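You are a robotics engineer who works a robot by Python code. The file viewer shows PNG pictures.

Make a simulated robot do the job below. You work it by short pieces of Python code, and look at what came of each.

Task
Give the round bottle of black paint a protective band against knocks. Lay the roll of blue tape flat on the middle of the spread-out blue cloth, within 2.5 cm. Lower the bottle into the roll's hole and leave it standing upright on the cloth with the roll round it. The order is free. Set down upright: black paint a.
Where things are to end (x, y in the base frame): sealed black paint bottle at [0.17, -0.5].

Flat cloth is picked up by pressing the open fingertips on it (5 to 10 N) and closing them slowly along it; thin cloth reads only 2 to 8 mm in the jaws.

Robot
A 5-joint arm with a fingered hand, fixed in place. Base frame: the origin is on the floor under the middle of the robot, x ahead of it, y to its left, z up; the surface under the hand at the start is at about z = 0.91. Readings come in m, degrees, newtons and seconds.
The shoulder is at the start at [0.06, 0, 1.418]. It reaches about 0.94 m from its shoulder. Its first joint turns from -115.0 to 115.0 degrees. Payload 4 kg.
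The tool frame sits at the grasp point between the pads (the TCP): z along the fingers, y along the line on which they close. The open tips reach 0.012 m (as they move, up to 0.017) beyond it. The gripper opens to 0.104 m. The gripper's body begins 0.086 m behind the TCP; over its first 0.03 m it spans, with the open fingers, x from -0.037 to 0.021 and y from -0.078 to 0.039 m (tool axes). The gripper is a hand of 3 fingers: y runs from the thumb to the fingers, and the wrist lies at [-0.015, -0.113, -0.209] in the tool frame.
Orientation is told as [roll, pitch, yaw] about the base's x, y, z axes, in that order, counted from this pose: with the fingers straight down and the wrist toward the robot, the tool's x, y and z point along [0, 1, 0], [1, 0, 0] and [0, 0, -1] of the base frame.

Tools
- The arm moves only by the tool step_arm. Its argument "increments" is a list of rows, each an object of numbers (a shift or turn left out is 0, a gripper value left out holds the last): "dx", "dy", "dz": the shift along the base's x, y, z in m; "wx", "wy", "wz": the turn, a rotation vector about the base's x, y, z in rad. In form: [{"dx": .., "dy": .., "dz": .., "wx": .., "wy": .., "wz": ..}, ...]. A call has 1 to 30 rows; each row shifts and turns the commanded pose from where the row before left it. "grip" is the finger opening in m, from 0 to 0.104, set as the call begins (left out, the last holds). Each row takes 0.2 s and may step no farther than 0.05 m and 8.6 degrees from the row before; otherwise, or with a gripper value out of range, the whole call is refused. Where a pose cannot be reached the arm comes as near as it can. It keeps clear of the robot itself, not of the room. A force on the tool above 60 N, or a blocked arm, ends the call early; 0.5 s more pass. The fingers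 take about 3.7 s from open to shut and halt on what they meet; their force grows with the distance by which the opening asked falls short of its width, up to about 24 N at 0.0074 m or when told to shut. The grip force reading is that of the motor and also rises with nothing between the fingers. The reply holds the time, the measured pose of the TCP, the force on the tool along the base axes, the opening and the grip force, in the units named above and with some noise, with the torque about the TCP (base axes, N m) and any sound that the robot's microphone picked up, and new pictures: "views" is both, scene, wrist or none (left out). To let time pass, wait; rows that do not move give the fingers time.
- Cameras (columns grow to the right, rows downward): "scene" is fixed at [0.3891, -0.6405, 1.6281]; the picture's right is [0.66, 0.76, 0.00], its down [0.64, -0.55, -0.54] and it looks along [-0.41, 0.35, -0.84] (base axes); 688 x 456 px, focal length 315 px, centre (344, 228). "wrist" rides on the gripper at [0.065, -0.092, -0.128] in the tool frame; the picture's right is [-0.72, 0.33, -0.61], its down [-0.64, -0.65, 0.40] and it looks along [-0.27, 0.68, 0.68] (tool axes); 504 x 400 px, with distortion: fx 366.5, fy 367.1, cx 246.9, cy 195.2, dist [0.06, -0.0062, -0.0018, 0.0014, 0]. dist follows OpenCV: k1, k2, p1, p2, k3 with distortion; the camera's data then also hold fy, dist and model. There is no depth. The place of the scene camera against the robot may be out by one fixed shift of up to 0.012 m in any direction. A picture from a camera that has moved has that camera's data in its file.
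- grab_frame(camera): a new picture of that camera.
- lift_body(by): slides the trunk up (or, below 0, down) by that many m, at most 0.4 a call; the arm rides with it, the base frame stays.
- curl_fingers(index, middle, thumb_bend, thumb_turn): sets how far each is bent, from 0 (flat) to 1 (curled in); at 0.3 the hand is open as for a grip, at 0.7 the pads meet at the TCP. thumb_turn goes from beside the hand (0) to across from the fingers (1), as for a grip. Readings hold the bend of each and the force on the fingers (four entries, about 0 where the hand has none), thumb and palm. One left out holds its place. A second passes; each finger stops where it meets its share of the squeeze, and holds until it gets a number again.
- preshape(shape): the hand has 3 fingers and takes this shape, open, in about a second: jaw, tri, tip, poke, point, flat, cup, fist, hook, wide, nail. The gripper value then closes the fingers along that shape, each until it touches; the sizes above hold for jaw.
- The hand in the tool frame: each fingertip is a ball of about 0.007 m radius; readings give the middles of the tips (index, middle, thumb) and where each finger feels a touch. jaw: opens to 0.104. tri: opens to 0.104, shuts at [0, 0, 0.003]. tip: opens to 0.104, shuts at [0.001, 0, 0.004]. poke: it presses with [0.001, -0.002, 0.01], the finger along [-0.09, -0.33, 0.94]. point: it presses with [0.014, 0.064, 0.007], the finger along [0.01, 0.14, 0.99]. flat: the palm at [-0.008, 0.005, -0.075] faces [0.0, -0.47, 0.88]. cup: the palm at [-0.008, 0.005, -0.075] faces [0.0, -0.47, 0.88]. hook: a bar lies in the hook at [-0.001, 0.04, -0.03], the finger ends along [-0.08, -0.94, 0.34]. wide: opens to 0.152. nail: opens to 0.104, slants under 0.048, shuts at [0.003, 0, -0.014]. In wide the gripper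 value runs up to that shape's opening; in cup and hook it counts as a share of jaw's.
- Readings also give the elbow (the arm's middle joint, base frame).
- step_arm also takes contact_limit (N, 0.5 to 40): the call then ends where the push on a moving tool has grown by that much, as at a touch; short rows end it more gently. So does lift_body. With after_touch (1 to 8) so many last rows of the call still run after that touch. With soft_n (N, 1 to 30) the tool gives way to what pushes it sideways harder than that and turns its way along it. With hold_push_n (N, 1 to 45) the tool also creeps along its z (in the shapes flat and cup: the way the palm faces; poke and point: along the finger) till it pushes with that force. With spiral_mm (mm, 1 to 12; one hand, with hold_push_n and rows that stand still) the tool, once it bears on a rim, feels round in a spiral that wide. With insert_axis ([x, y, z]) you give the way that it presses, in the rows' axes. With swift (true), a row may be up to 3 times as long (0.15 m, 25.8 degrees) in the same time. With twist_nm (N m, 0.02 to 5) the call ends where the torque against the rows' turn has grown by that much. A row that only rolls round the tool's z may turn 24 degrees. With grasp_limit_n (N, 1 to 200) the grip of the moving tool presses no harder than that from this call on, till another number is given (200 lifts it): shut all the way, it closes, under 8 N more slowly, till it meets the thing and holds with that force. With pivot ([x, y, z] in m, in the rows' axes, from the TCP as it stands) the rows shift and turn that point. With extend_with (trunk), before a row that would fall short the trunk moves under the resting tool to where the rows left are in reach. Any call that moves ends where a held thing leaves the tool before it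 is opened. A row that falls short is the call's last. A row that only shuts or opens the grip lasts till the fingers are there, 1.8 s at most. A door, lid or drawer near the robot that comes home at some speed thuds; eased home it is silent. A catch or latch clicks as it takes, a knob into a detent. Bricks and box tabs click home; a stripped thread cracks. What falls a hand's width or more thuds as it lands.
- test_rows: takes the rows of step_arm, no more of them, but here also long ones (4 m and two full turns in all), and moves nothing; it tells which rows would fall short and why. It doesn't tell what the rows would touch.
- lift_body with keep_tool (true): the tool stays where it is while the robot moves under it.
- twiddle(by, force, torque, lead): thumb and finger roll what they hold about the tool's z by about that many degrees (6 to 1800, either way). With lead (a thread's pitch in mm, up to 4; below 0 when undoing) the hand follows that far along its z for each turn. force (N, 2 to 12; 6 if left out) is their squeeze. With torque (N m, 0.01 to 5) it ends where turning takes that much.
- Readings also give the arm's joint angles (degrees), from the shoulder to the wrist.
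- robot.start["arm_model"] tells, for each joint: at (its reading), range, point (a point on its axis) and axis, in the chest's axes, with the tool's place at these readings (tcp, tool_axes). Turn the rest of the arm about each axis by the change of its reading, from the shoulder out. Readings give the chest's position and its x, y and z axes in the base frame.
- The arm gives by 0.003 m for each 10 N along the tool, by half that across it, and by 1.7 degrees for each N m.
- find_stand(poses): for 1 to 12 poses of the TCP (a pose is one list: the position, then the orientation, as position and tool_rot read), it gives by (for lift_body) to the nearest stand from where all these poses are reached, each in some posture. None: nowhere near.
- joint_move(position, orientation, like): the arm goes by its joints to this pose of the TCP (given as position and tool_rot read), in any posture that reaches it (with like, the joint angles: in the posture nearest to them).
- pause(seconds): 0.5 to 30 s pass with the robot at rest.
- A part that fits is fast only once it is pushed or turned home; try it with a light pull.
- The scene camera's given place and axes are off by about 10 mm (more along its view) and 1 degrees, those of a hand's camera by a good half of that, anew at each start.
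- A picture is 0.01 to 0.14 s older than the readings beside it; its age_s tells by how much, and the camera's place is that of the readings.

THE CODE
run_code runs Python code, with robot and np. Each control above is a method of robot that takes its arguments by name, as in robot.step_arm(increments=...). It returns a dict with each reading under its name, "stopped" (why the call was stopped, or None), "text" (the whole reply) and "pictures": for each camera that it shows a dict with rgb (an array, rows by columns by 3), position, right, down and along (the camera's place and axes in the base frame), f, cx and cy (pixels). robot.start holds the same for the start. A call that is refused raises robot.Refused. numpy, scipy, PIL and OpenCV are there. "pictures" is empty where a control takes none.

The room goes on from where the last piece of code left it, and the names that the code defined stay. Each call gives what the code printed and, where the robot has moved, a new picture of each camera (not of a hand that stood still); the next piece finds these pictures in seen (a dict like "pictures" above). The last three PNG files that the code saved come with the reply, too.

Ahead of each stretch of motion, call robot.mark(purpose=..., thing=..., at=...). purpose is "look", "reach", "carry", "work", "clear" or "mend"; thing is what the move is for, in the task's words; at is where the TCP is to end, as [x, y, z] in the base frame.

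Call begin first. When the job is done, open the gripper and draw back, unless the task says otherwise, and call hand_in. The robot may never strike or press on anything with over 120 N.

Request:
begin()

```text
The code runs in /workdir/runs/start0.
t: 0.0
position: [0.1881, -0.2543, 0.956]
tool_rot: [3.0, -28.1, -69.5]
force: [0.2, -0.2, 0.9]
ft_torque: [-0.02, -0.02, 0.01]
finger_gap: 0.1038
grip_force: 0.1
shape: jaw
bend: [0.3, 0.3, 0.3, 0.97]
finger forces: [0.0, 0.0, 0.0, 0.0, 0.1, 0.1]
fingertips: [[0.0059, 0.0578, 0.003], [-0.011, 0.0589, 0.004], [-0.0003, -0.0593, 0.0017]]
joint angles: [66.7, 96.4, 0.0, 133.5, 0.0, -115.2, 3.0]
elbow: [0.1918, -0.3048, 1.338]
trunk travel left (down, up): [-0.931, 0.059]
chest position: [0.0003, -0.0007, 1.4185]
chest axes: [[1.0, 0.0, 0.0], [0.0, 1.0, 0.0], [0.0, 0.0, 1.0]]
at 0 s; pictures: scene, wrist
```

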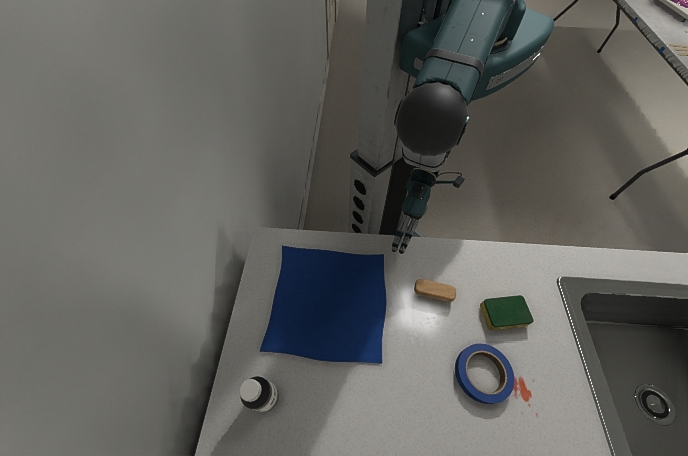

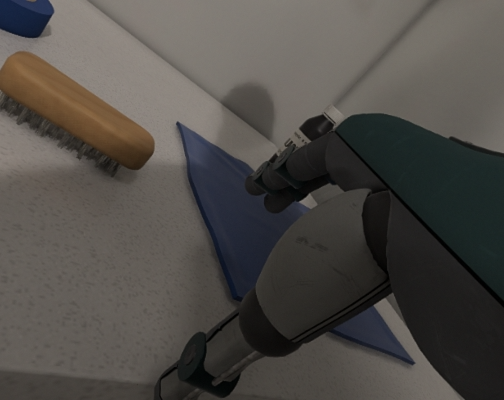

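```python
import numpy as np, cv2
from PIL import Image
s=robot.start
print({k:v for k,v in s.items() if k not in('pictures','text')})
for c,p in s['pictures'].items():
    print(c,{k:v for k,v in p.items() if k!='rgb'})
sc=s['pictures']['scene']
im=Image.fromarray(sc['rgb'])
im.crop((220,220,420,440)).resize((1000,1100),Image.BICUBIC).save('a.png')
im.crop((400,260,560,420)).resize((960,960),Image.BICUBIC).save('b.png')
Image.fromarray(s['pictures']['wrist']['rgb']).resize((1260,1000),Image.BICUBIC).save('c.png')
```

```text
{'stopped': None, 't': 0.0, 'position': [0.1881, -0.2543, 0.956], 'tool_rot': [3.0, -28.1, -69.5], 'force': [0.2, -0.2, 0.9], 'ft_torque': [-0.02, -0.02, 0.01], 'finger_gap': 0.1038, 'grip_force': 0.1, 'shape': 'jaw', 'bend': [0.3, 0.3, 0.3, 0.97], 'finger forces': [0.0, 0.0, 0.0, 0.0, 0.1, 0.1], 'fingertips': [[0.0059, 0.0578, 0.003], [-0.011, 0.0589, 0.004], [-0.0003, -0.0593, 0.0017]], 'joint angles': [66.7, 96.4, 0.0, 133.5, 0.0, -115.2, 3.0], 'elbow': [0.1918, -0.3048, 1.338], 'trunk travel left (down, up)': [-0.931, 0.059], 'chest position': [0.0003, -0.0007, 1.4185], 'chest axes': [[1.0, 0.0, 0.0], [0.0, 1.0, 0.0], [0.0, 0.0, 1.0]], 'arm_model': {'at': [66.68, 96.43, 0.0, 133.51, 0.0, -115.17, 3.03], 'range': [[-112.0, 112.0], [-18.0, 155.0], [0.0, 0.0], [2.0, 147.0], [0.0, 0.0], [-115.0, 115.0], [-172.0, 172.0]], 'point': [[0.06, 0.0, -0.0999], [0.06, 0.0001, 0.0001], [0.1001, -0.0929, -0.0113], [0.1919, -0.3058, -0.0751], [0.167, -0.2481, -0.1767], [0.0939, -0.0786, -0.3319], [0.1191, -0.137, -0.3613]], 'axis': [[0.0, 0.0, -1.0], [0.9183, 0.3959, 0.0], [0.0, 0.0, 0.0], [0.9183, 0.3959, 0.0], [0.0, 0.0, 0.0], [0.9183, 0.3959, 0.0], [0.3595, -0.8338, -0.419]], 'slides': [False, False, False, False, False, False, False], 'tcp': [0.1884, -0.2549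, -0.4618], 'tool_axes': [[0.9258, 0.375, 0.048], [0.3098, -0.8254, 0.472], [0.2166, -0.4221, -0.8803]]}}
scene {'position': array([ 0.3891, -0.6405,  1.6281]), 'right': array([0.6555, 0.7552, 0.    ]), 'down': array([ 0.6374, -0.5533, -0.5363]), 'along': array([-0.405 ,  0.3516, -0.844 ]), 'f': 314.8, 'cx': 344.0, 'cy': 228.0, 'age_s': 0.094}
wrist {'position': array([ 0.1925, -0.0999,  1.0281]), 'right': array([-0.6987, -0.2808,  0.658 ]), 'down': array([-0.7068,  0.1281, -0.6958]), 'along': array([ 0.111 , -0.9511, -0.288 ]), 'f': 366.5, 'cx': 246.9, 'cy': 195.2, 'fy': 367.1, 'dist': array([ 0.06  , -0.0062, -0.0018,  0.0014,  0.    ]), 'model': 'radial', 'age_s': 0.033}
at 0 s; pictures: a.png, b.png, c.png
```

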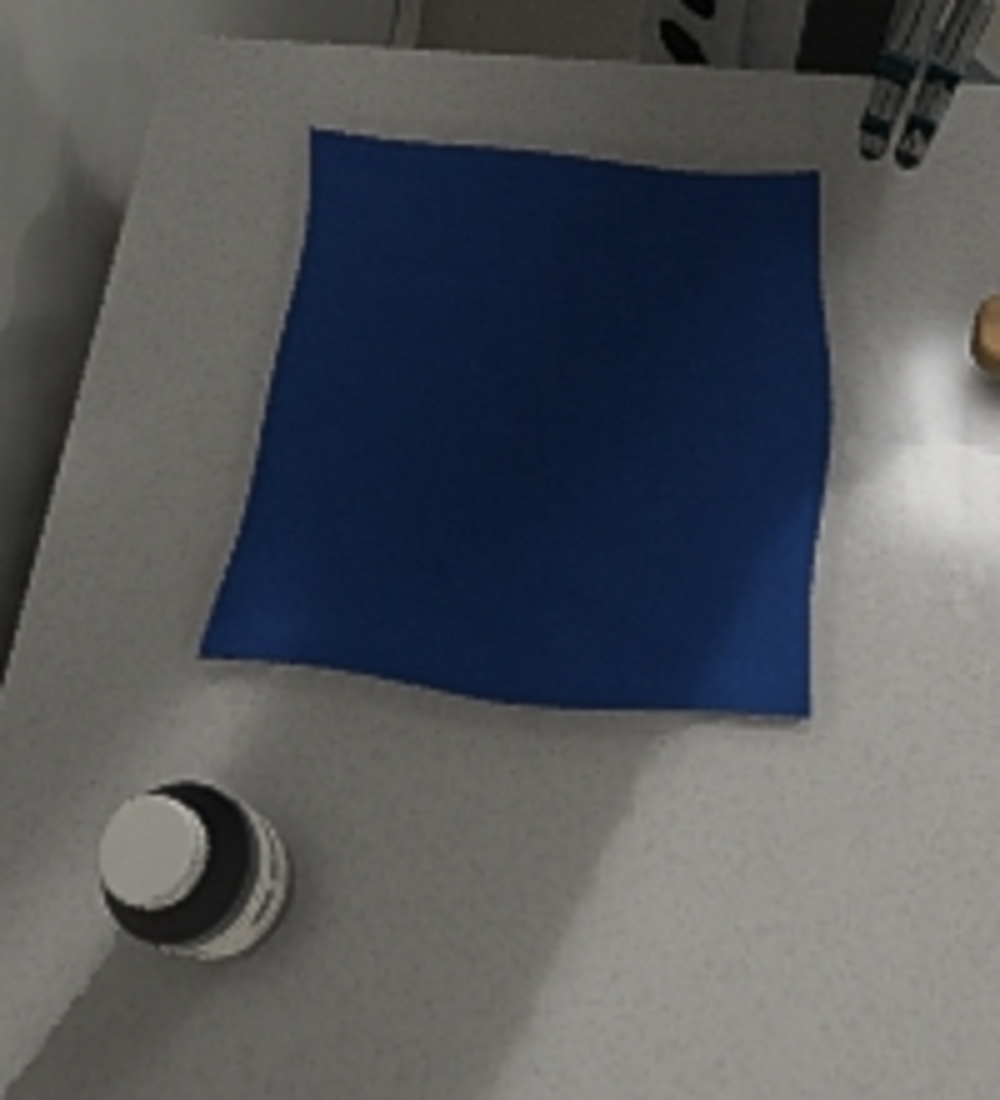

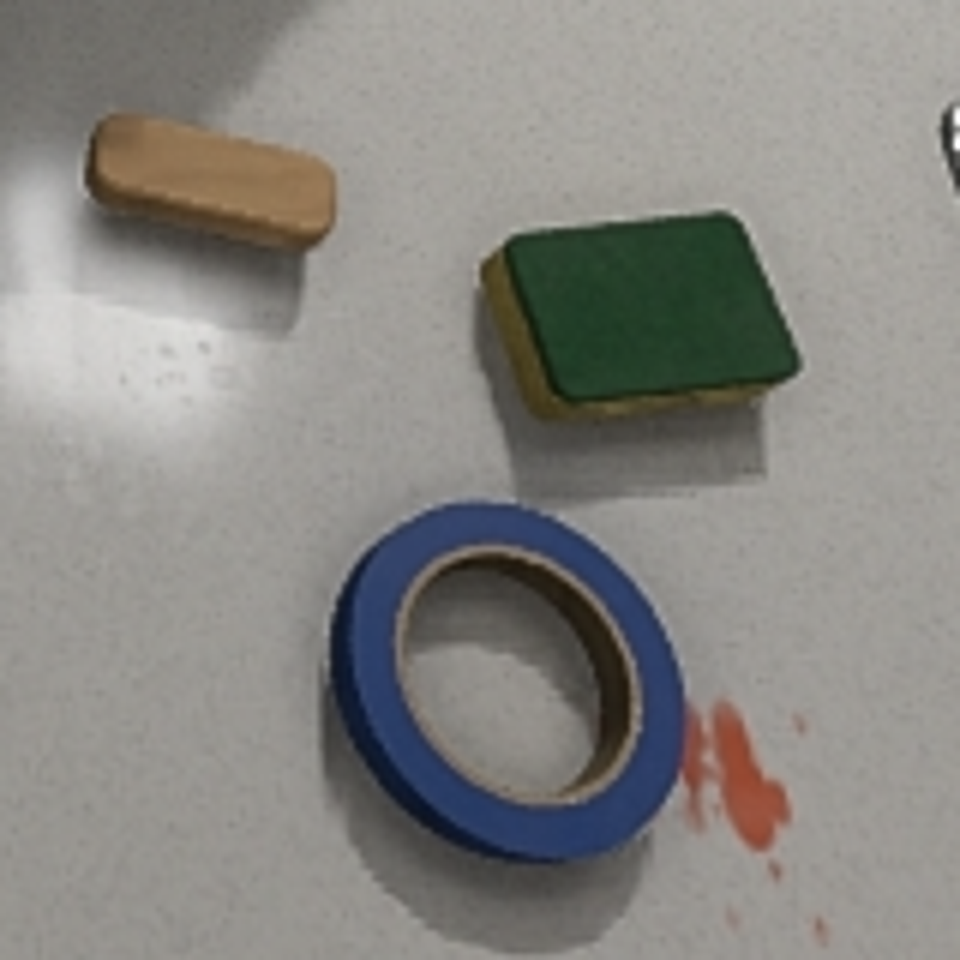

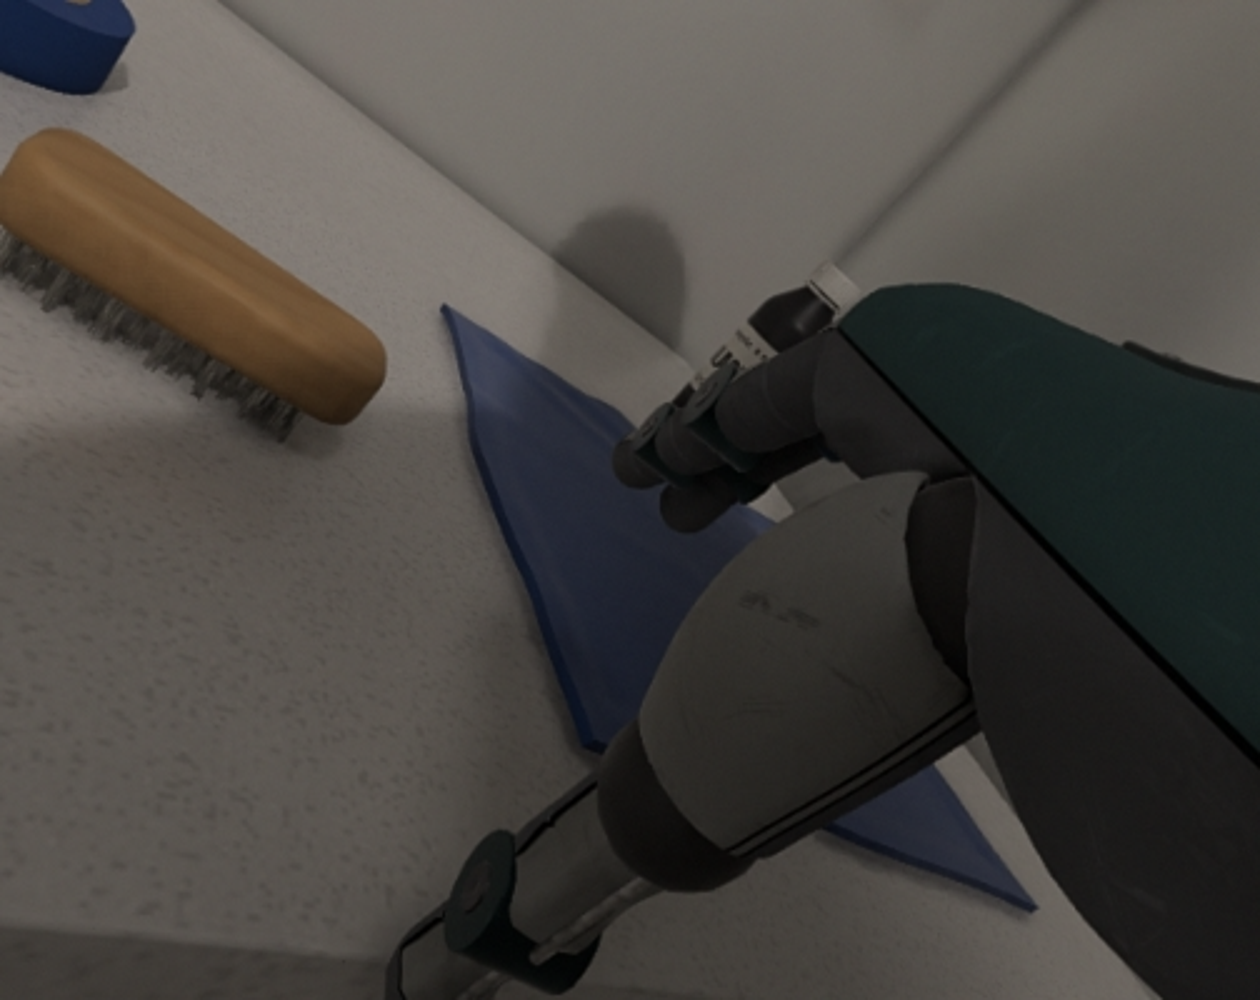

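```python
from scipy.spatial.transform import Rotation as Rot
from scipy.optimize import least_squares
def ray(p,u,v):
    if 'dist' in p:
        K=np.array([[p['f'],0,p['cx']],[0,p['fy'],p['cy']],[0,0,1]])
        x,y=cv2.undistortPoints(np.array([[[u,v]]],float),K,np.array(p['dist']))[0,0]
    else:
        x,y=(u-p['cx'])/p['f'],(v-p['cy'])/p['f']
    d=x*np.array(p['right'])+y*np.array(p['down'])+np.array(p['along'])
    return np.array(p['position']),d/np.linalg.norm(d)
def onz(p,u,v,z):
    o,d=ray(p,u,v); return o+d*(z-o[2])/d[2]
def proj(p,P):
    P=np.atleast_2d(P)-np.array(p['position'])
    c=np.stack([P@np.array(p['right']),P@np.array(p['down']),P@np.array(p['along'])],1)
    if 'dist' in p:
        K=np.array([[p['f'],0,p['cx']],[0,p['fy'],p['cy']],[0,0,1]])
        return cv2.projectPoints(c,np.zeros(3),np.zeros(3),K,np.array(p['dist']))[0][:,0]
    return np.stack([p['cx']+p['f']*c[:,0]/c[:,2],p['cy']+p['f']*c[:,1]/c[:,2]],1)
def tri(*obs):
    A=np.zeros((3,3));b=np.zeros(3)
    rs=[ray(*o) for o in obs]
    for o,d in rs:
        M=np.eye(3)-np.outer(d,d);A+=M;b+=M@o
    P=np.linalg.solve(A,b)
    return P,[np.linalg.norm(np.cross(P-o,d)) for o,d in rs]
np.set_printoptions(precision=4,suppress=True)
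wr=s['pictures']['wrist']
A=lambda x,y:(220+x/5-0.5,220+y/5-0.5)
B=lambda x,y:(400+x/6-0.5,260+y/6-0.5)
C=lambda x,y:(x/2.5-0.5,y/2.5-0.5)
cs=[onz(sc,*A(*q),0.912) for q in [(311,127),(820,171),(810,717),(200,657)]]
print('cloth',np.array(cs),np.mean(cs,0))
print('tri corner',tri((sc,*A(810,717)),(wr,*C(443,306))),tri((sc,*A(311,127)),(wr,*C(1036,908))),tri((sc,*A(820,171)),(wr,*C(588,745))))
print('wrist corners',[onz(wr,*C(*q),0.912) for q in [(443,306),(1036,908),(588,745)]])
print('cap',tri((sc,*A(153,850)),(wr,*C(845,275))))
print('base',onz(sc,*A(215,880),0.91))
for z in (0.93,0.935,0.94):
    print(z,[onz(sc,*B(*q),z) for q in [(520,677),(397,640),(640,710),(353,640),(686,710)]])
print('table',[onz(sc,*q,0.91) for q in [(254,227),(195,455),(687,253),(558,277)]])
print('brush',onz(sc,435,290,0.94),'sponge',onz(sc,508,311,0.94))
R0=np.array([[0,1,0],[1,0,0],[0,0,-1]]).T
def Rof(rpy): return Rot.from_euler('xyz',rpy,degrees=True).as_matrix()@R0
print(Rof(s['tool_rot']).T)
tips=np.array(s['position'])+np.array(s['fingertips'])@Rof(s['tool_rot']).T
print(tips,proj(sc,tips),A(872,148),A(908,156),proj(wr,tips),C(637,463),C(685,507))
```

```text
cloth [[-0.0216 -0.499   0.912 ]
 [ 0.1707 -0.3169  0.912 ]
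 [ 0.3532 -0.5042  0.912 ]
 [ 0.1633 -0.6861  0.912 ]] [ 0.1664 -0.5015  0.912 ]
tri corner (array([ 0.3563, -0.5021,  0.9084]), [np.float64(0.0035200853204205604), np.float64(0.003520085320420546)]) (array([-0.016 , -0.5008,  0.9102]), [np.float64(0.005868231735409946), np.float64(0.005868231735410097)]) (array([ 0.174 , -0.3159,  0.9094]), [np.float64(0.0038850014485442897), np.float64(0.003885001448544257)])
wrist corners [array([ 0.3547, -0.4891,  0.912 ]), array([-0.0032, -0.4863,  0.912 ]), array([ 0.1782, -0.309 ,  0.912 ])]
cap (array([ 0.2507, -0.7216,  1.0491]), [np.float64(0.0030571654714884803), np.float64(0.00305716547148861)])
base [ 0.2393 -0.7285  0.91  ]
0.93 [array([ 0.5065, -0.3593,  0.93  ]), array([ 0.4719, -0.3814,  0.93  ]), array([ 0.539 , -0.3374,  0.93  ]), array([ 0.4621, -0.3928,  0.93  ]), array([ 0.5491, -0.3257,  0.93  ])]
0.935 [array([ 0.5056, -0.3613,  0.935 ]), array([ 0.4714, -0.3832,  0.935 ]), array([ 0.5379, -0.3396,  0.935 ]), array([ 0.4616, -0.3945,  0.935 ]), array([ 0.548, -0.328,  0.935])]
0.94 [array([ 0.5048, -0.3634,  0.94  ]), array([ 0.4708, -0.3851,  0.94  ]), array([ 0.5369, -0.3417,  0.94  ]), array([ 0.461 , -0.3963,  0.94  ]), array([ 0.5469, -0.3302,  0.94  ])]
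table [array([-0.1177, -0.5233,  0.91  ]), array([ 0.2399, -0.8767,  0.91  ]), array([0.6806, 0.2752, 0.91  ]), array([ 0.4974, -0.0375,  0.91  ])]
brush [ 0.3239 -0.3065  0.94  ] sponge [ 0.4621 -0.2221  0.94  ]
[[ 0.9268  0.3728  0.0462]
 [ 0.3089 -0.8263  0.471 ]
 [ 0.2137 -0.4223 -0.8809]]
[[ 0.2121 -0.3011  0.9809]
 [ 0.197  -0.3088  0.9797]
 [ 0.1699 -0.2061  0.9266]] [[403.8815 247.8537]
 [396.8766 245.701 ]
 [413.6077 226.5505]] (393.9, 249.1) (401.1, 250.7) [[267.6936 183.2618]
 [287.7015 201.684 ]
 [185.2649 408.5963]] (254.3, 184.7) (273.5, 202.3)
at 0 s; pictures: none, as the robot has not moved
```

```python
am=s['arm_model']; chest=np.array(s['chest position'])
J=[0,1,3,5,6]
def fk(q,full=False):
    R=np.eye(3);t=np.zeros(3);pts=[]
    for j,a in zip(J,q):
        p=np.array(am['point'][j]);ax=np.array(am['axis'][j]);ax=ax/np.linalg.norm(ax)
        pts.append(R@p+t+chest)
        Rj=Rot.from_rotvec(ax*np.radians(a-am['at'][j])).as_matrix()
        t=t+R@(p-Rj@p);R=R@Rj
    P=R@np.array(am['tcp'])+t+chest;RR=R@np.array(am['tool_axes']).T
    return (P,RR,pts) if full else (P,RR)
q0=np.array([am['at'][j] for j in J])
def ik(P,pitch=0,qi=None):
    # roll joint 0: tool leans by pitch in the arm's plane
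    def res(q):
        p,R=fk(list(q)+[0.0])
        return list((p-P)*100)+[np.degrees(np.arcsin(R[2,1]))-(-pitch)]
    r=least_squares(res,[60,80,100,-50] if qi is None else qi)
    q=list(r.x)+[0.0]
    return np.array(q),Rot.from_matrix(fk(q)[1]).as_matrix(),r.cost
def rpy(R): return Rot.from_matrix(R@R0.T).as_euler('xyz',degrees=True)
for P in ([0.505,-0.36,0.99],[0.505,-0.36,0.925],[0.17,-0.5,0.925],[0.245,-0.725,1.03],[0.245,-0.725,1.1],[0.17,-0.5,1.1],[0.25,-0.28,1.03]):
    q,R,c=ik(np.array(P));print(P,q,rpy(R),round(c,5),fk(q,True)[2][2])
# average several scene frames for less grain
fr=[robot.grab_frame(camera='scene') for i in range(6)]
print(fr[0].keys())
sc0=dict(fr[0]['pictures']['scene']); sc0['rgb']=np.mean([f['pictures']['scene']['rgb'] for f in fr],0).astype(np.uint8)
def crop(p,box,k,name,curves=(),gain=1.0):
    x0,y0,x1,y1=box
    a=np.array(Image.fromarray(p['rgb']).crop(box).resize(((x1-x0)*k,(y1-y0)*k),Image.BICUBIC))
    a=(255*np.clip(a/255.*gain,0,1)**0.8).astype(np.uint8)
    for c in curves:
        for u,v in proj(p,c):
            cv2.circle(a,(int(round((u+.5-x0)*k)),int(round((v+.5-y0)*k))),2,(255,0,0),-1)
    Image.fromarray(a).save(name)
def circ(c,r,n=48):
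    t=np.linspace(0,2*np.pi,n,endpoint=False);return np.array(c)+r*np.stack([np.cos(t),np.sin(t),0*t],1)
crop(sc0,(230,365,290,425),16,'a.png',gain=1.4)
crop(sc0,(445,335,525,415),12,'b.png',[circ([0.5056,-0.3613,0.935],0.0545),circ([0.5056,-0.3613,0.935],0.038),circ([0.5056,-0.3613,0.91],0.038),circ([0.5056,-0.3613,0.91],0.0545)],gain=1.3)
```

```text
[0.505, -0.36, 0.99] [ 40.4576  64.7982  98.9526 -20.7511   0.    ] [ -0.0006  -0.0001 -40.458 ] 0.0 [ 0.3061 -0.2102  1.5293]
[0.505, -0.36, 0.925] [ 40.4576  75.0744  91.1828 -23.2575   0.    ] [ -0.0006  -0.0001 -40.458 ] 0.0 [ 0.3172 -0.2197  1.4699]
[0.17, -0.5, 0.925] [ 79.3091  72.4473 103.4361 -32.8837   0.    ] [ -0.0006  -0.0001 -79.3095] 0.0 [ 0.1225 -0.3297  1.4853]
[0.245, -0.725, 1.03] [76.8577 79.7534 50.9342 12.3121  0.    ] [ -0.0006  -0.0001 -76.8582] 0.0 [ 0.1378 -0.3324  1.4422]
[0.245, -0.725, 1.1] [76.8577 70.1128 58.0191 14.8678  0.    ] [ -0.0006  -0.0001 -76.8582] 0.0 [ 0.1358 -0.3238  1.4989]
[0.17, -0.5, 1.1] [ 79.3091  43.5822 119.9211 -20.5036   0.    ] [ -0.0006  -0.0001 -79.3095] 0.0 [ 0.1088 -0.2572  1.6387]
[0.25, -0.28, 1.03] [ 58.39    53.8903 143.8261 -54.7166   0.    ] [ -0.0006  -0.0001 -58.3905] 0.0 [ 0.2156 -0.2529  1.5884]
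dict_keys(['stopped', 'text', 'taken', 'pictures'])
at 0 s; pictures: a.png, b.png
```

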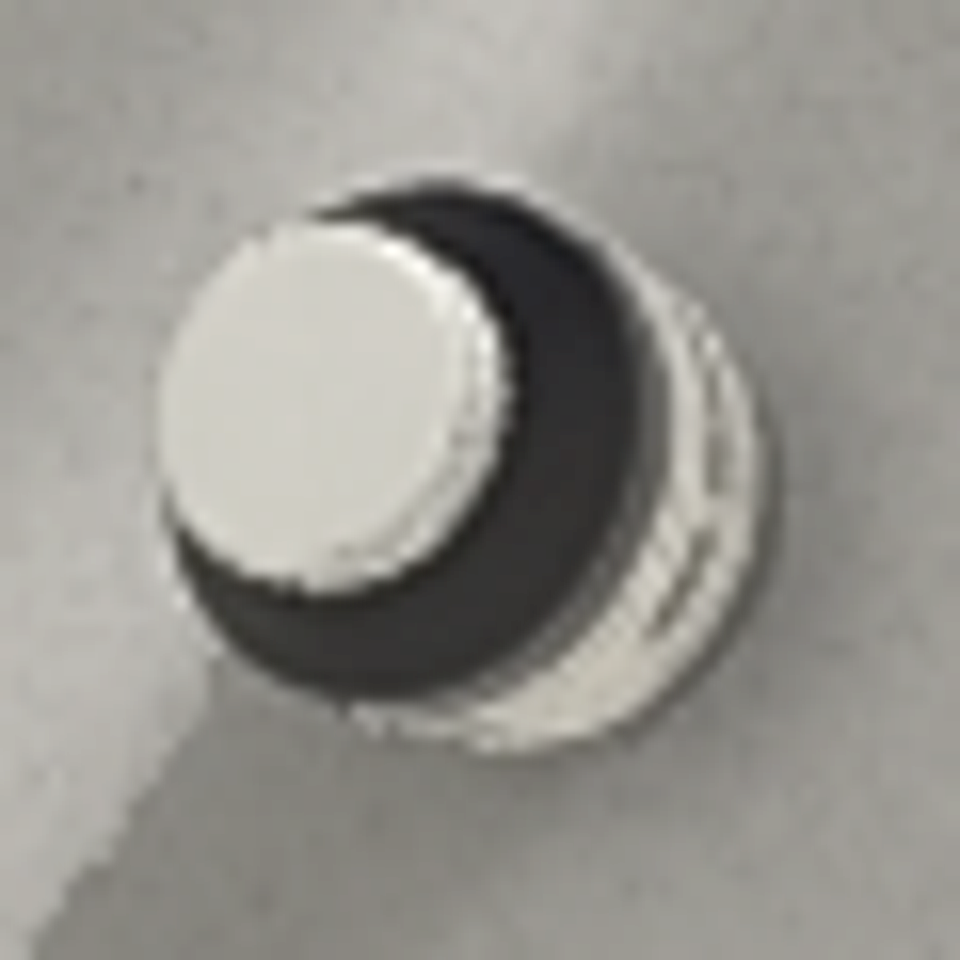

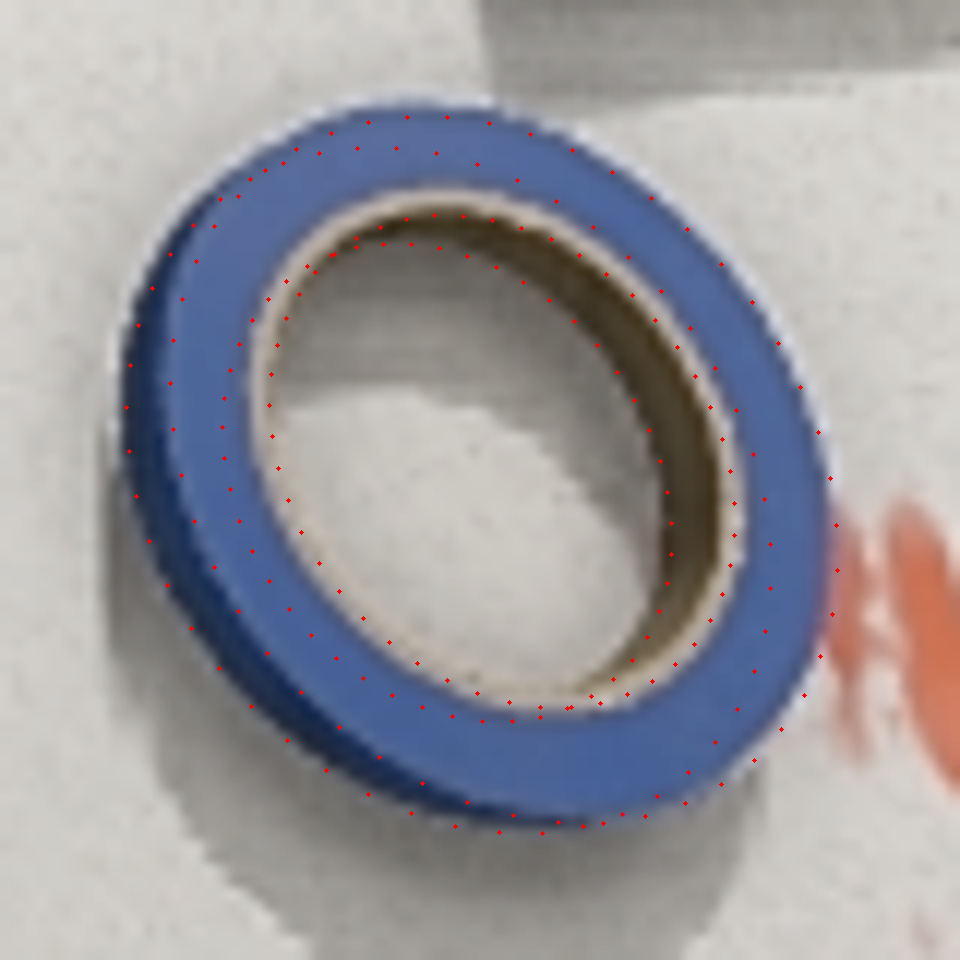

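```python
from scipy.interpolate import PchipInterpolator
last=dict(s)
def show(r):
    global last
    last=r
    for k in ('stopped','t','position','tool_rot','force','ft_torque','finger_gap','grip_force','bend','finger forces','fingertips','joint angles','chest position'):
        if k in r: print(k,r[k])
    ex={k:v for k,v in r.items() if k not in s and k not in('pictures','text')}
    if ex: print(ex)
def plan(way,n,pitch0=0,pitch1=0,start=None,ease=True):
    st=last if start is None else start
    P0=np.array(st['position']);Rp=Rof(st['tool_rot'])
    W=np.array([P0]+list(way));d=np.r_[0,np.cumsum(np.linalg.norm(np.diff(W,axis=0),axis=1))];f=PchipInterpolator(d/d[-1],W)
    rows=[];Pp=P0;tr=[]
    for i in range(1,n+1):
        u=i/n
        if ease:u=(1-np.cos(np.pi*u))/2
        P=f(u);q,R,c=ik(P,pitch0+(pitch1-pitch0)*u)
        w=Rot.from_matrix(R@Rp.T).as_rotvec();dd=P-Pp
        rows.append(dict(zip(('dx','dy','dz','wx','wy','wz'),map(float,np.r_[dd,w]))));Pp=P;Rp=R;tr.append(np.r_[P,q,np.linalg.norm(dd),np.degrees(np.linalg.norm(w))])
    return rows,np.array(tr)
rows,tr=plan([[0.235,-0.268,0.995],[0.33,-0.297,1.015],[0.44,-0.332,1.01],[0.503,-0.353,0.98]],18,-28.1,0)
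print(tr)
print(robot.test_rows(increments=rows)['text'])
```

```text
[[   0.1899   -0.2548    0.9581   66.0213   95.8023  134.0705 -114.759
     0.        0.0028    3.368 ]
 [   0.1954   -0.2564    0.9643   65.15     93.8558  135.3127 -113.4208
     0.        0.0084    1.0774]
 [   0.2047   -0.2591    0.9739   63.7333   90.6242  137.1486 -110.99
     0.        0.0137    1.7545]
 [   0.218    -0.263     0.9854   61.827    86.2758  139.1077 -107.1961
     0.        0.0179    2.3679]
 [   0.2353   -0.2681    0.9951   59.5123   81.3672  140.3819 -101.83
     0.        0.0206    2.8907]
 [   0.2573   -0.2747    1.0026   56.8557   76.1574  140.6171  -94.8493
     0.        0.0242    3.3288]
 [   0.2836   -0.2827    1.0095   54.0391   70.7545  139.8321  -86.4418
     0.        0.0283    3.5859]
 [   0.3125   -0.2916    1.0141   51.3343   66.0643  137.7217  -77.2757
     0.        0.0305    3.5932]
 [   0.3417   -0.3006    1.0149   48.9424   62.8403  134.3041  -68.1944
     0.        0.0306    3.4165]
 [   0.3712   -0.3099    1.0143   46.8289   60.7546  129.9824  -59.3472
     0.        0.0309    3.2278]
 [   0.3998   -0.319     1.013    45.0232   59.657   125.0998  -51.0015
     0.        0.0301    2.9759]
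 [   0.4261   -0.3275    1.0112   43.5484   59.3917  120.0228  -43.4396
     0.        0.0277    2.6648]
 [   0.4489   -0.3349    1.0085   42.3917   59.8185  115.053   -36.8906
     0.        0.0242    2.3157]
 [   0.468    -0.3412    1.0014   41.5054   61.2951  110.0727  -31.6551
     0.        0.0213    1.9453]
 [   0.4832   -0.3463    0.9929   40.8502   63.0991  105.6025  -27.5841
     0.        0.0181    1.55  ]
 [   0.4941   -0.35      0.9859   40.3997   64.6467  102.1175  -24.6118
     0.        0.0135    1.1288]
 [   0.5008   -0.3522    0.9815   40.1362   65.6504   99.9192  -22.7834
     0.        0.0083    0.6865]
 [   0.503    -0.353     0.98     40.0494   65.9945   99.1697  -22.1645
     0.        0.0028    0.2304]]
every row is in reach
fingertips at the last pose, as now bent (base frame): [[0.551, -0.387, 0.977], [0.541, -0.4, 0.976], [0.458, -0.316, 0.978]]
at 0 s; pictures: scene, wrist
```

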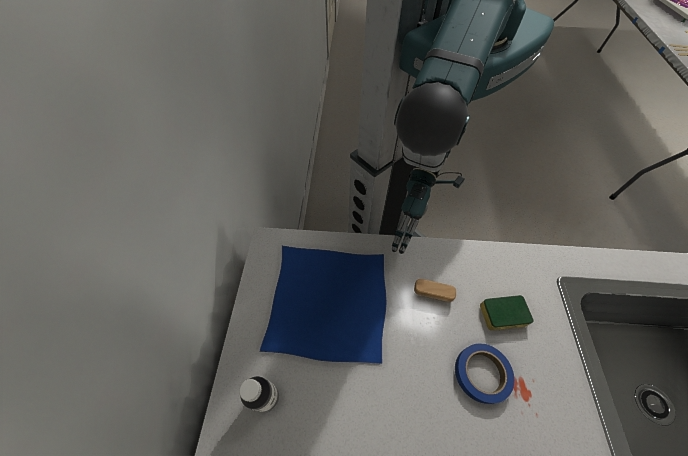

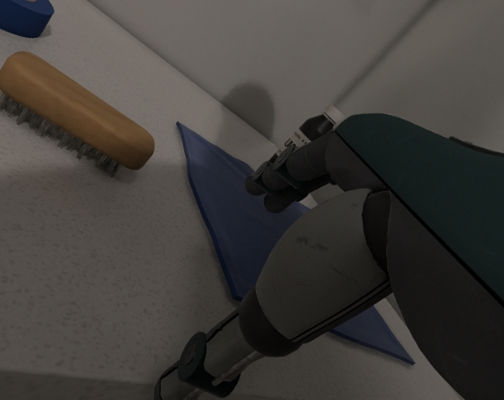

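```python
LOG=[(s,s['pictures'])]
robot.mark(purpose='reach',thing='roll of blue tape',at=[0.503,-0.353,0.925])
r=robot.preshape(shape='wide');show(r)
r=robot.step_arm(increments=rows,views='both');show(r)
LOG.append((r,r['pictures']))
crop(r['pictures']['scene'],(440,300,570,430),8,'a.png',gain=1.4)
crop(r['pictures']['wrist'],(0,0,504,400),3,'b.png',gain=1.4)
```

```text
stopped None
t 0.9
position [0.1881, -0.2543, 0.956]
tool_rot [3.0, -28.1, -69.5]
force [0.1, -0.5, -1.3]
ft_torque [-0.01, -0.01, 0.0]
finger_gap 0.1497
grip_force 0.0
bend [0.14, 0.17, 0.0, 1.0]
finger forces [0.0, 0.1, 0.0, 0.0, 0.0, 0.0]
fingertips [[0.0053, 0.0821, -0.0144], [-0.0114, 0.0811, -0.0117], [-0.0005, -0.0832, -0.0151]]
joint angles [66.7, 96.4, 0.0, 133.5, 0.0, -115.2, 3.0]
chest position [0.0003, -0.0007, 1.4185]
stopped None
t 5.0
position [0.5039, -0.3533, 0.9793]
tool_rot [0.2, -0.1, -40.3]
force [-0.3, 1.0, 1.0]
ft_torque [-0.03, 0.0, -0.03]
finger_gap 0.152
grip_force 0.0
bend [0.14, 0.16, 0.0, 1.0]
finger forces [0.0, 0.0, 0.0, 0.0, 0.0, 0.0]
fingertips [[0.0057, 0.0822, -0.0148], [-0.0113, 0.0829, -0.0127], [-0.0002, -0.0841, -0.015]]
joint angles [40.0, 65.8, 0.0, 99.2, 0.0, -22.1, 0.3]
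chest position [0.0004, -0.0007, 1.4185]
{"joints allow a turn about the tool's z of": [0.0, 0.0]}
at 5 s; pictures: scene, wrist, a.png, b.png
```

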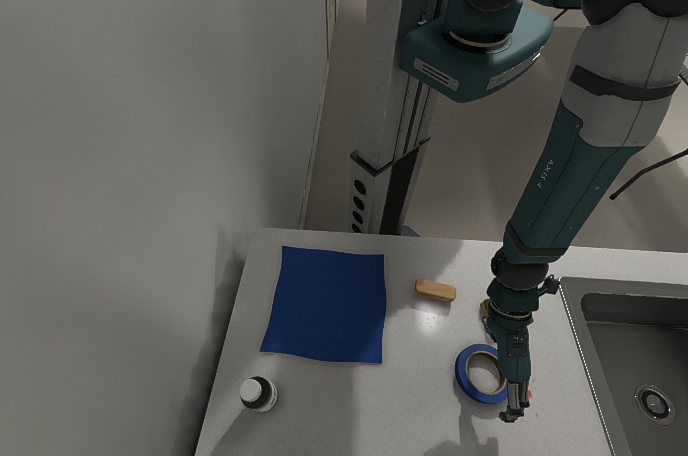

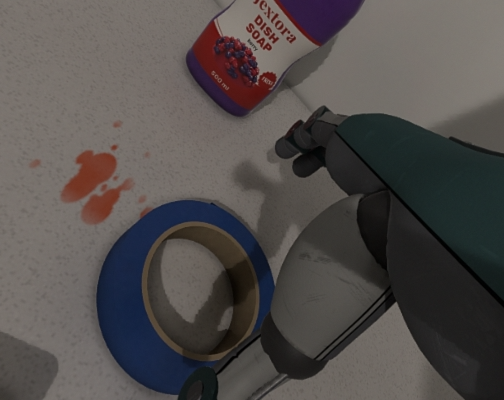

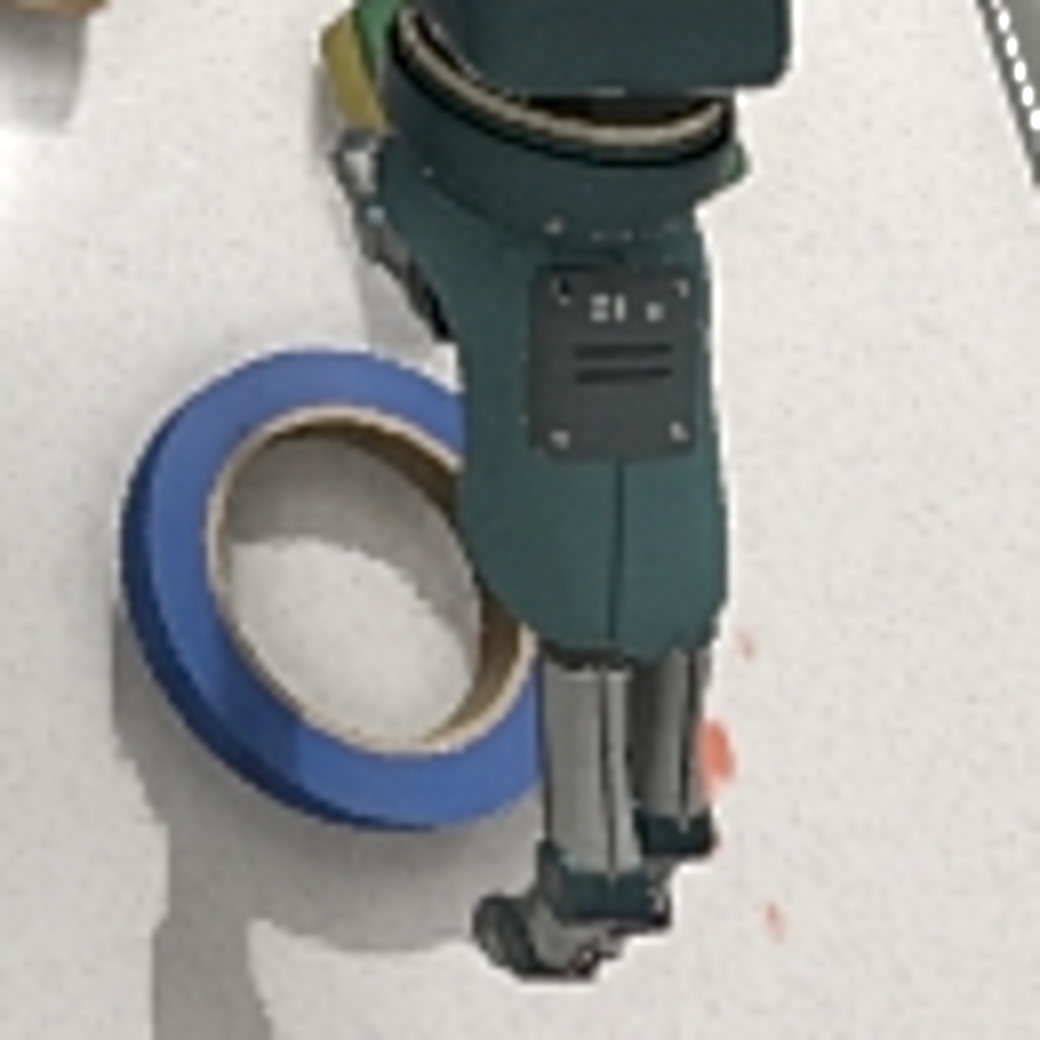

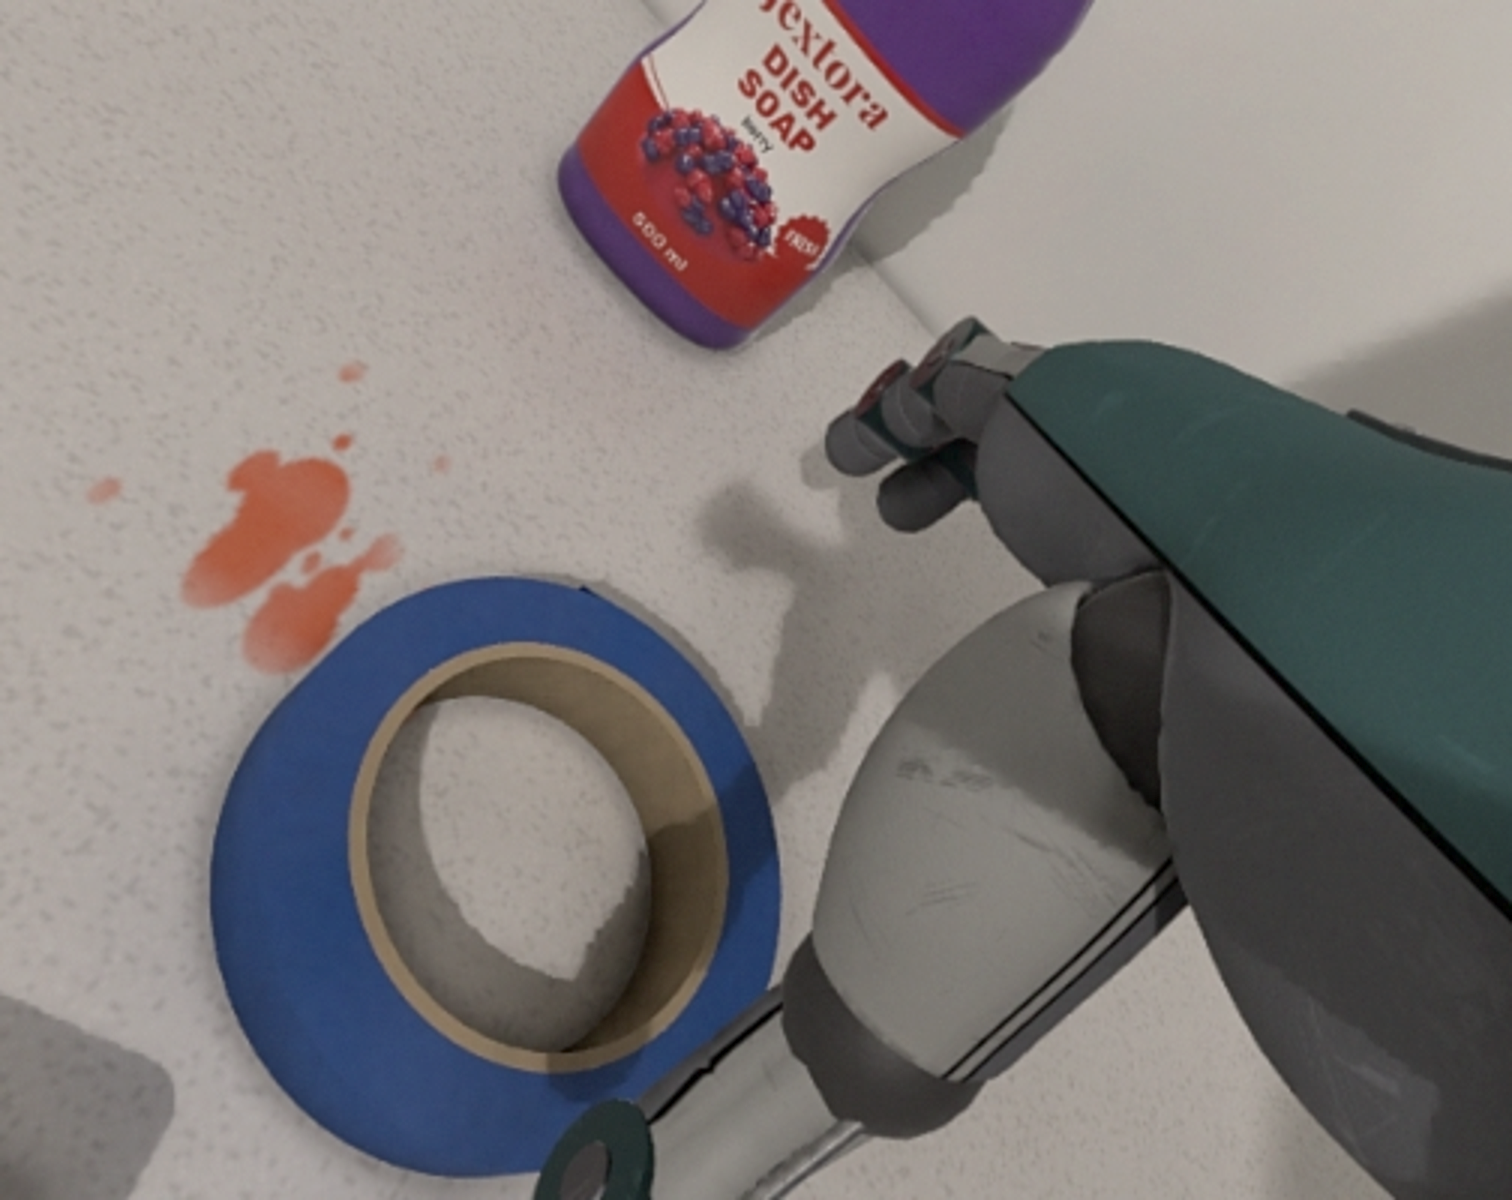

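```python
w1=LOG[1][1]['wrist'];s1=LOG[1][1]['scene']
D=lambda x,y:(x/3-.5,y/3-.5)
E=lambda x,y:(445+x/12-.5,335+y/12-.5)
def adj(p,x,Rt=None):
    p=dict(p);Rt=np.eye(3) if Rt is None else Rt
    dR=Rot.from_rotvec(Rt@x[3:6]).as_matrix()
    p['position']=np.array(p['position'])+Rt@x[:3]
    for k in('right','down','along'):p[k]=dR@np.array(p[k])
    return p
def tipsof(r): return np.array(r['position'])+np.array(r['fingertips'])@Rof(r['tool_rot']).T
def cres(p,pts,c,rad):
    out=[]
    for u,v in pts:
        P=onz(p,u,v,c[2]);out.append((np.linalg.norm(P[:2]-c[:2])-rad)*p['f']/((P-p['position'])@p['along']))
    return np.array(out)
w_in=[D(*q) for q in [(530,657),(367,835),(716,870),(560,1053),(410,712),(640,705),(430,990),(680,985)]]
w_out=[D(*q) for q in [(505,577),(780,890),(700,676),(400,603),(760,780)]]
w_inb=[D(*q) for q in [(475,696),(652,885),(595,755),(622,990)]]
w_outb=[D(*q) for q in [(211,880),(470,1177),(280,1080),(240,765),(370,1153)]]
s_in=[E(*q) for q in [(440,207),(270,380),(722,515),(550,694),(620,272),(350,595)]]
s_out=[E(*q) for q in [(420,106),(831,540),(700,238),(163,370),(740,765),(290,687)]]
s_inb=[E(*q) for q in [(660,500),(560,295),(440,238)]]
s_outb=[E(*q) for q in [(122,400),(250,697),(520,828)]]
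spots=[(B(800,722),D(105,490)),(B(776,871),D(343,441)),(B(821,930),D(352,372)),(B(733,916),D(441,464))]
corn=[(A(810,717),C(443,306)),(A(311,127),C(1036,908)),(A(820,171),C(588,745))]
def base_res(x):
    S=adj(sc,x[:6]);W0=adj(wr,x[6:12],Rof(s['tool_rot']));W1=adj(w1,x[6:12],Rof(LOG[1][0]['tool_rot']))
    zt,cx,cy,h,ri,ro=x[12:18]
    R=[x[:3]/0.008,x[3:6]/0.012,x[6:9]/0.005,x[9:12]/0.007,[(zt-0.91)/0.004]]
    t0=tipsof(s);t1=tipsof(LOG[1][0])
    R+=[(proj(S,t0[:2])-[A(908,156),A(872,148)]).ravel()/0.6]
    R+=[(proj(S,t1[1])-[440+500/8-.5,300+922/8-.5]).ravel()/0.8]
    R+=[(proj(W0,t0[:2])-[C(637,463),C(685,507)]).ravel()/2,(proj(W1,t1[:2])-[D(856,446),D(908,503)]).ravel()/2]
    top=np.array([cx,cy,zt+h]);bot=np.array([cx,cy,zt])
    R+=[cres(W1,w_in,top,ri),cres(W1,w_out,top,ro),cres(W1,w_inb,bot,ri),cres(W1,w_outb,bot,ro)]
    R+=[cres(S,s_in,top,ri)*2,cres(S,s_out,top,ro)*2,cres(S,s_inb,bot,ri)*2,cres(S,s_outb,bot,ro)*2]
    for a,b in spots: R+=[(proj(S,onz(W1,*b,zt))[0]-a)/0.5]
    for a,b in corn: R+=[(proj(W0,onz(S,*a,zt+0.002))[0]-b)/2]
    return R
x0=np.r_[np.zeros(12),0.91,0.503,-0.353,0.024,0.038,0.055]
o=least_squares(lambda x:np.concatenate(base_res(x)),x0,x_scale=0.01);X=o.x
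print(X,'\n',np.sqrt(np.diag(np.linalg.inv(o.jac.T@o.jac))),o.cost)
for q in base_res(X):print(np.round(q,1))
S=adj(sc,X[:6]);W1=adj(w1,X[6:12],Rof(last['tool_rot']))
print('soap',[onz(W1,*D(*q),X[12]) for q in [(562,200),(715,349)]])
cs=np.array([onz(S,*A(*q),X[12]+.002) for q in [(311,127),(820,171),(810,717),(200,657)]]);print(cs,cs.mean(0))
```

```text
[ 0.0005  0.0011  0.007   0.0052 -0.0008 -0.0036  0.0013 -0.0064 -0.0138
 -0.0007 -0.0067  0.0079  0.9126  0.507  -0.3532  0.0238  0.0376  0.0554] 
 [0.0046 0.0045 0.0027 0.0068 0.0054 0.0036 0.0012 0.0013 0.0013 0.0049
 0.0042 0.0045 0.0009 0.0006 0.0008 0.0006 0.0002 0.0003] 20.622506355839636
[0.1 0.1 0.9]
[ 0.4 -0.1 -0.3]
[ 0.3 -1.3 -2.8]
[-0.1 -1.   1.1]
[0.6]
[ 0.  -0.7  0.5 -1.6]
[0. 2.]
[ 0.1  0.3 -0.   0.1]
[-0.1 -0.1 -0.6 -0.1]
[ 0.1  0.2  0.5  0.5  0.2 -0.8 -1.  -0.2]
[ 0.2  0.1  0.  -0.9  0.1]
[ 0.1  0.1 -2.  -0.7]
[ 0.2  0.1 -0.4 -0.3 -0.1]
[ 0.2 -0.1  0.   0.8  1.7  0.5]
[-0.5 -0.2 -0.5 -0.   1.   1.4]
[-0.3  1.4  0.5]
[-0.1 -0.1  0.8]
[0.1 0.3]
[ 0.2 -0.1]
[ 0.2 -0.1]
[0.  0.5]
[-0.3  0.3]
[0.1 1.2]
[-0.3  0.4]
soap [array([ 0.7   , -0.4048,  0.9126]), array([ 0.6595, -0.4526,  0.9126])]
[[-0.0228 -0.4917  0.9146]
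 [ 0.1711 -0.3085  0.9146]
 [ 0.3545 -0.4982  0.9146]
 [ 0.1629 -0.6807  0.9146]] [ 0.1664 -0.4948  0.9146]
at 5 s; pictures: none, as the robot has not moved
```

```python
for drop in ([7,8],[5,6,7,8],[2,4],[2,4,5,6]):
    o=least_squares(lambda x:np.concatenate([np.array(q)*(0.01 if i in drop else 1) for i,q in enumerate(base_res(x))]),x0,x_scale=0.01)
    print(drop,o.x,'\n',np.sqrt(np.diag(np.linalg.inv(o.jac.T@o.jac))),o.cost)
Rt=Rof(last['tool_rot']);print(Rt.T@(w1['position']-last['position']),[Rt.T@w1[k] for k in('right','down','along')])
def ball(p,P,r=0.007):
    d=P-p['position'];d/=np.linalg.norm(d);a=np.cross(d,p['down']);a/=np.linalg.norm(a);b=np.cross(d,a)
    t=np.linspace(0,2*np.pi,30);return P+r*(np.outer(np.cos(t),a)+np.outer(np.sin(t),b))
crop(w1,(255,90,365,200),9,'a.png',[ball(w1,P) for P in tipsof(last)],gain=2)
crop(s1,(465,305,555,435),8,'b.png',[ball(s1,P) for P in tipsof(last)],gain=1.5)
crop(sc0,(375,200,435,265),14,'c.png',[ball(sc0,P) for P in tipsof(s)],gain=2)
print(last['text'])
```

```text
[7, 8] [ 0.0001  0.0008  0.0088  0.0047 -0.001  -0.0044  0.0008 -0.006  -0.0151
 -0.0008 -0.0063  0.0076  0.9137  0.5072 -0.3538  0.0239  0.0376  0.0555] 
 [0.0047 0.0046 0.0033 0.0069 0.0058 0.0037 0.0016 0.0015 0.0019 0.0049
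 0.0042 0.0047 0.0016 0.0009 0.0012 0.0006 0.0002 0.0003] 19.9986998487997
[5, 6, 7, 8] [-0.0015  0.0056 -0.0015 -0.001  -0.0049  0.0035 -0.0017 -0.0068 -0.0073
  0.0009 -0.0051  0.001   0.9069  0.5054 -0.3538  0.0237  0.0373  0.0551] 
 [0.0055 0.006  0.0056 0.0075 0.0061 0.0058 0.0039 0.0023 0.003  0.005
 0.0045 0.0055 0.0027 0.0029 0.0037 0.0006 0.0003 0.0004] 12.335680397622554
[2, 4] [-0.0003  0.0003  0.0071  0.0067 -0.0017 -0.0035  0.0014 -0.007  -0.0148
  0.0001 -0.006   0.0072  0.9128  0.5068 -0.3528  0.0239  0.0377  0.0556] 
 [0.0046 0.0046 0.0027 0.0068 0.0055 0.0036 0.0012 0.0014 0.0013 0.005
 0.0042 0.0046 0.001  0.0006 0.0008 0.0006 0.0002 0.0003] 15.386084818734217
[2, 4, 5, 6] [-0.0019  0.0038  0.0061  0.0016 -0.0054  0.0006  0.0001 -0.0069 -0.0141
  0.0009 -0.005   0.0014  0.9123  0.5065 -0.3531  0.024   0.0376  0.0554] 
 [0.0052 0.0051 0.0032 0.0075 0.0058 0.0059 0.0018 0.0023 0.0018 0.0051
 0.0045 0.0054 0.0019 0.0011 0.002  0.0006 0.0003 0.0004] 10.088432617541757
[ 0.066  -0.0938 -0.1288] [array([-0.7176,  0.3273, -0.6148]), array([-0.6427, -0.6515,  0.4033]), array([-0.2686,  0.6844,  0.6779])]
t: 5.0
position: [0.5039, -0.3533, 0.9793]
tool_rot: [0.2, -0.1, -40.3]
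force: [-0.3, 1.0, 1.0]
ft_torque: [-0.03, 0.0, -0.03]
finger_gap: 0.152
grip_force: 0.0
shape: wide
bend: [0.14, 0.16, 0.0, 1.0]
finger forces: [0.0, 0.0, 0.0, 0.0, 0.0, 0.0]
fingertips: [[0.0057, 0.0822, -0.0148], [-0.0113, 0.0829, -0.0127], [-0.0002, -0.0841, -0.015]]
joint angles: [40.0, 65.8, 0.0, 99.2, 0.0, -22.1, 0.3]
elbow: [0.3078, -0.2096, 1.5236]
joints allow a turn about the tool's z of: [0.0, 0.0]
trunk travel left (down, up): [-0.931, 0.059]
chest position: [0.0004, -0.0007, 1.4185]
chest axes: [[1.0, 0.0, -0.0001], [0.0, 1.0, 0.0], [0.0001, 0.0, 1.0]]
at 5 s; pictures: a.png, b.png, c.png
```

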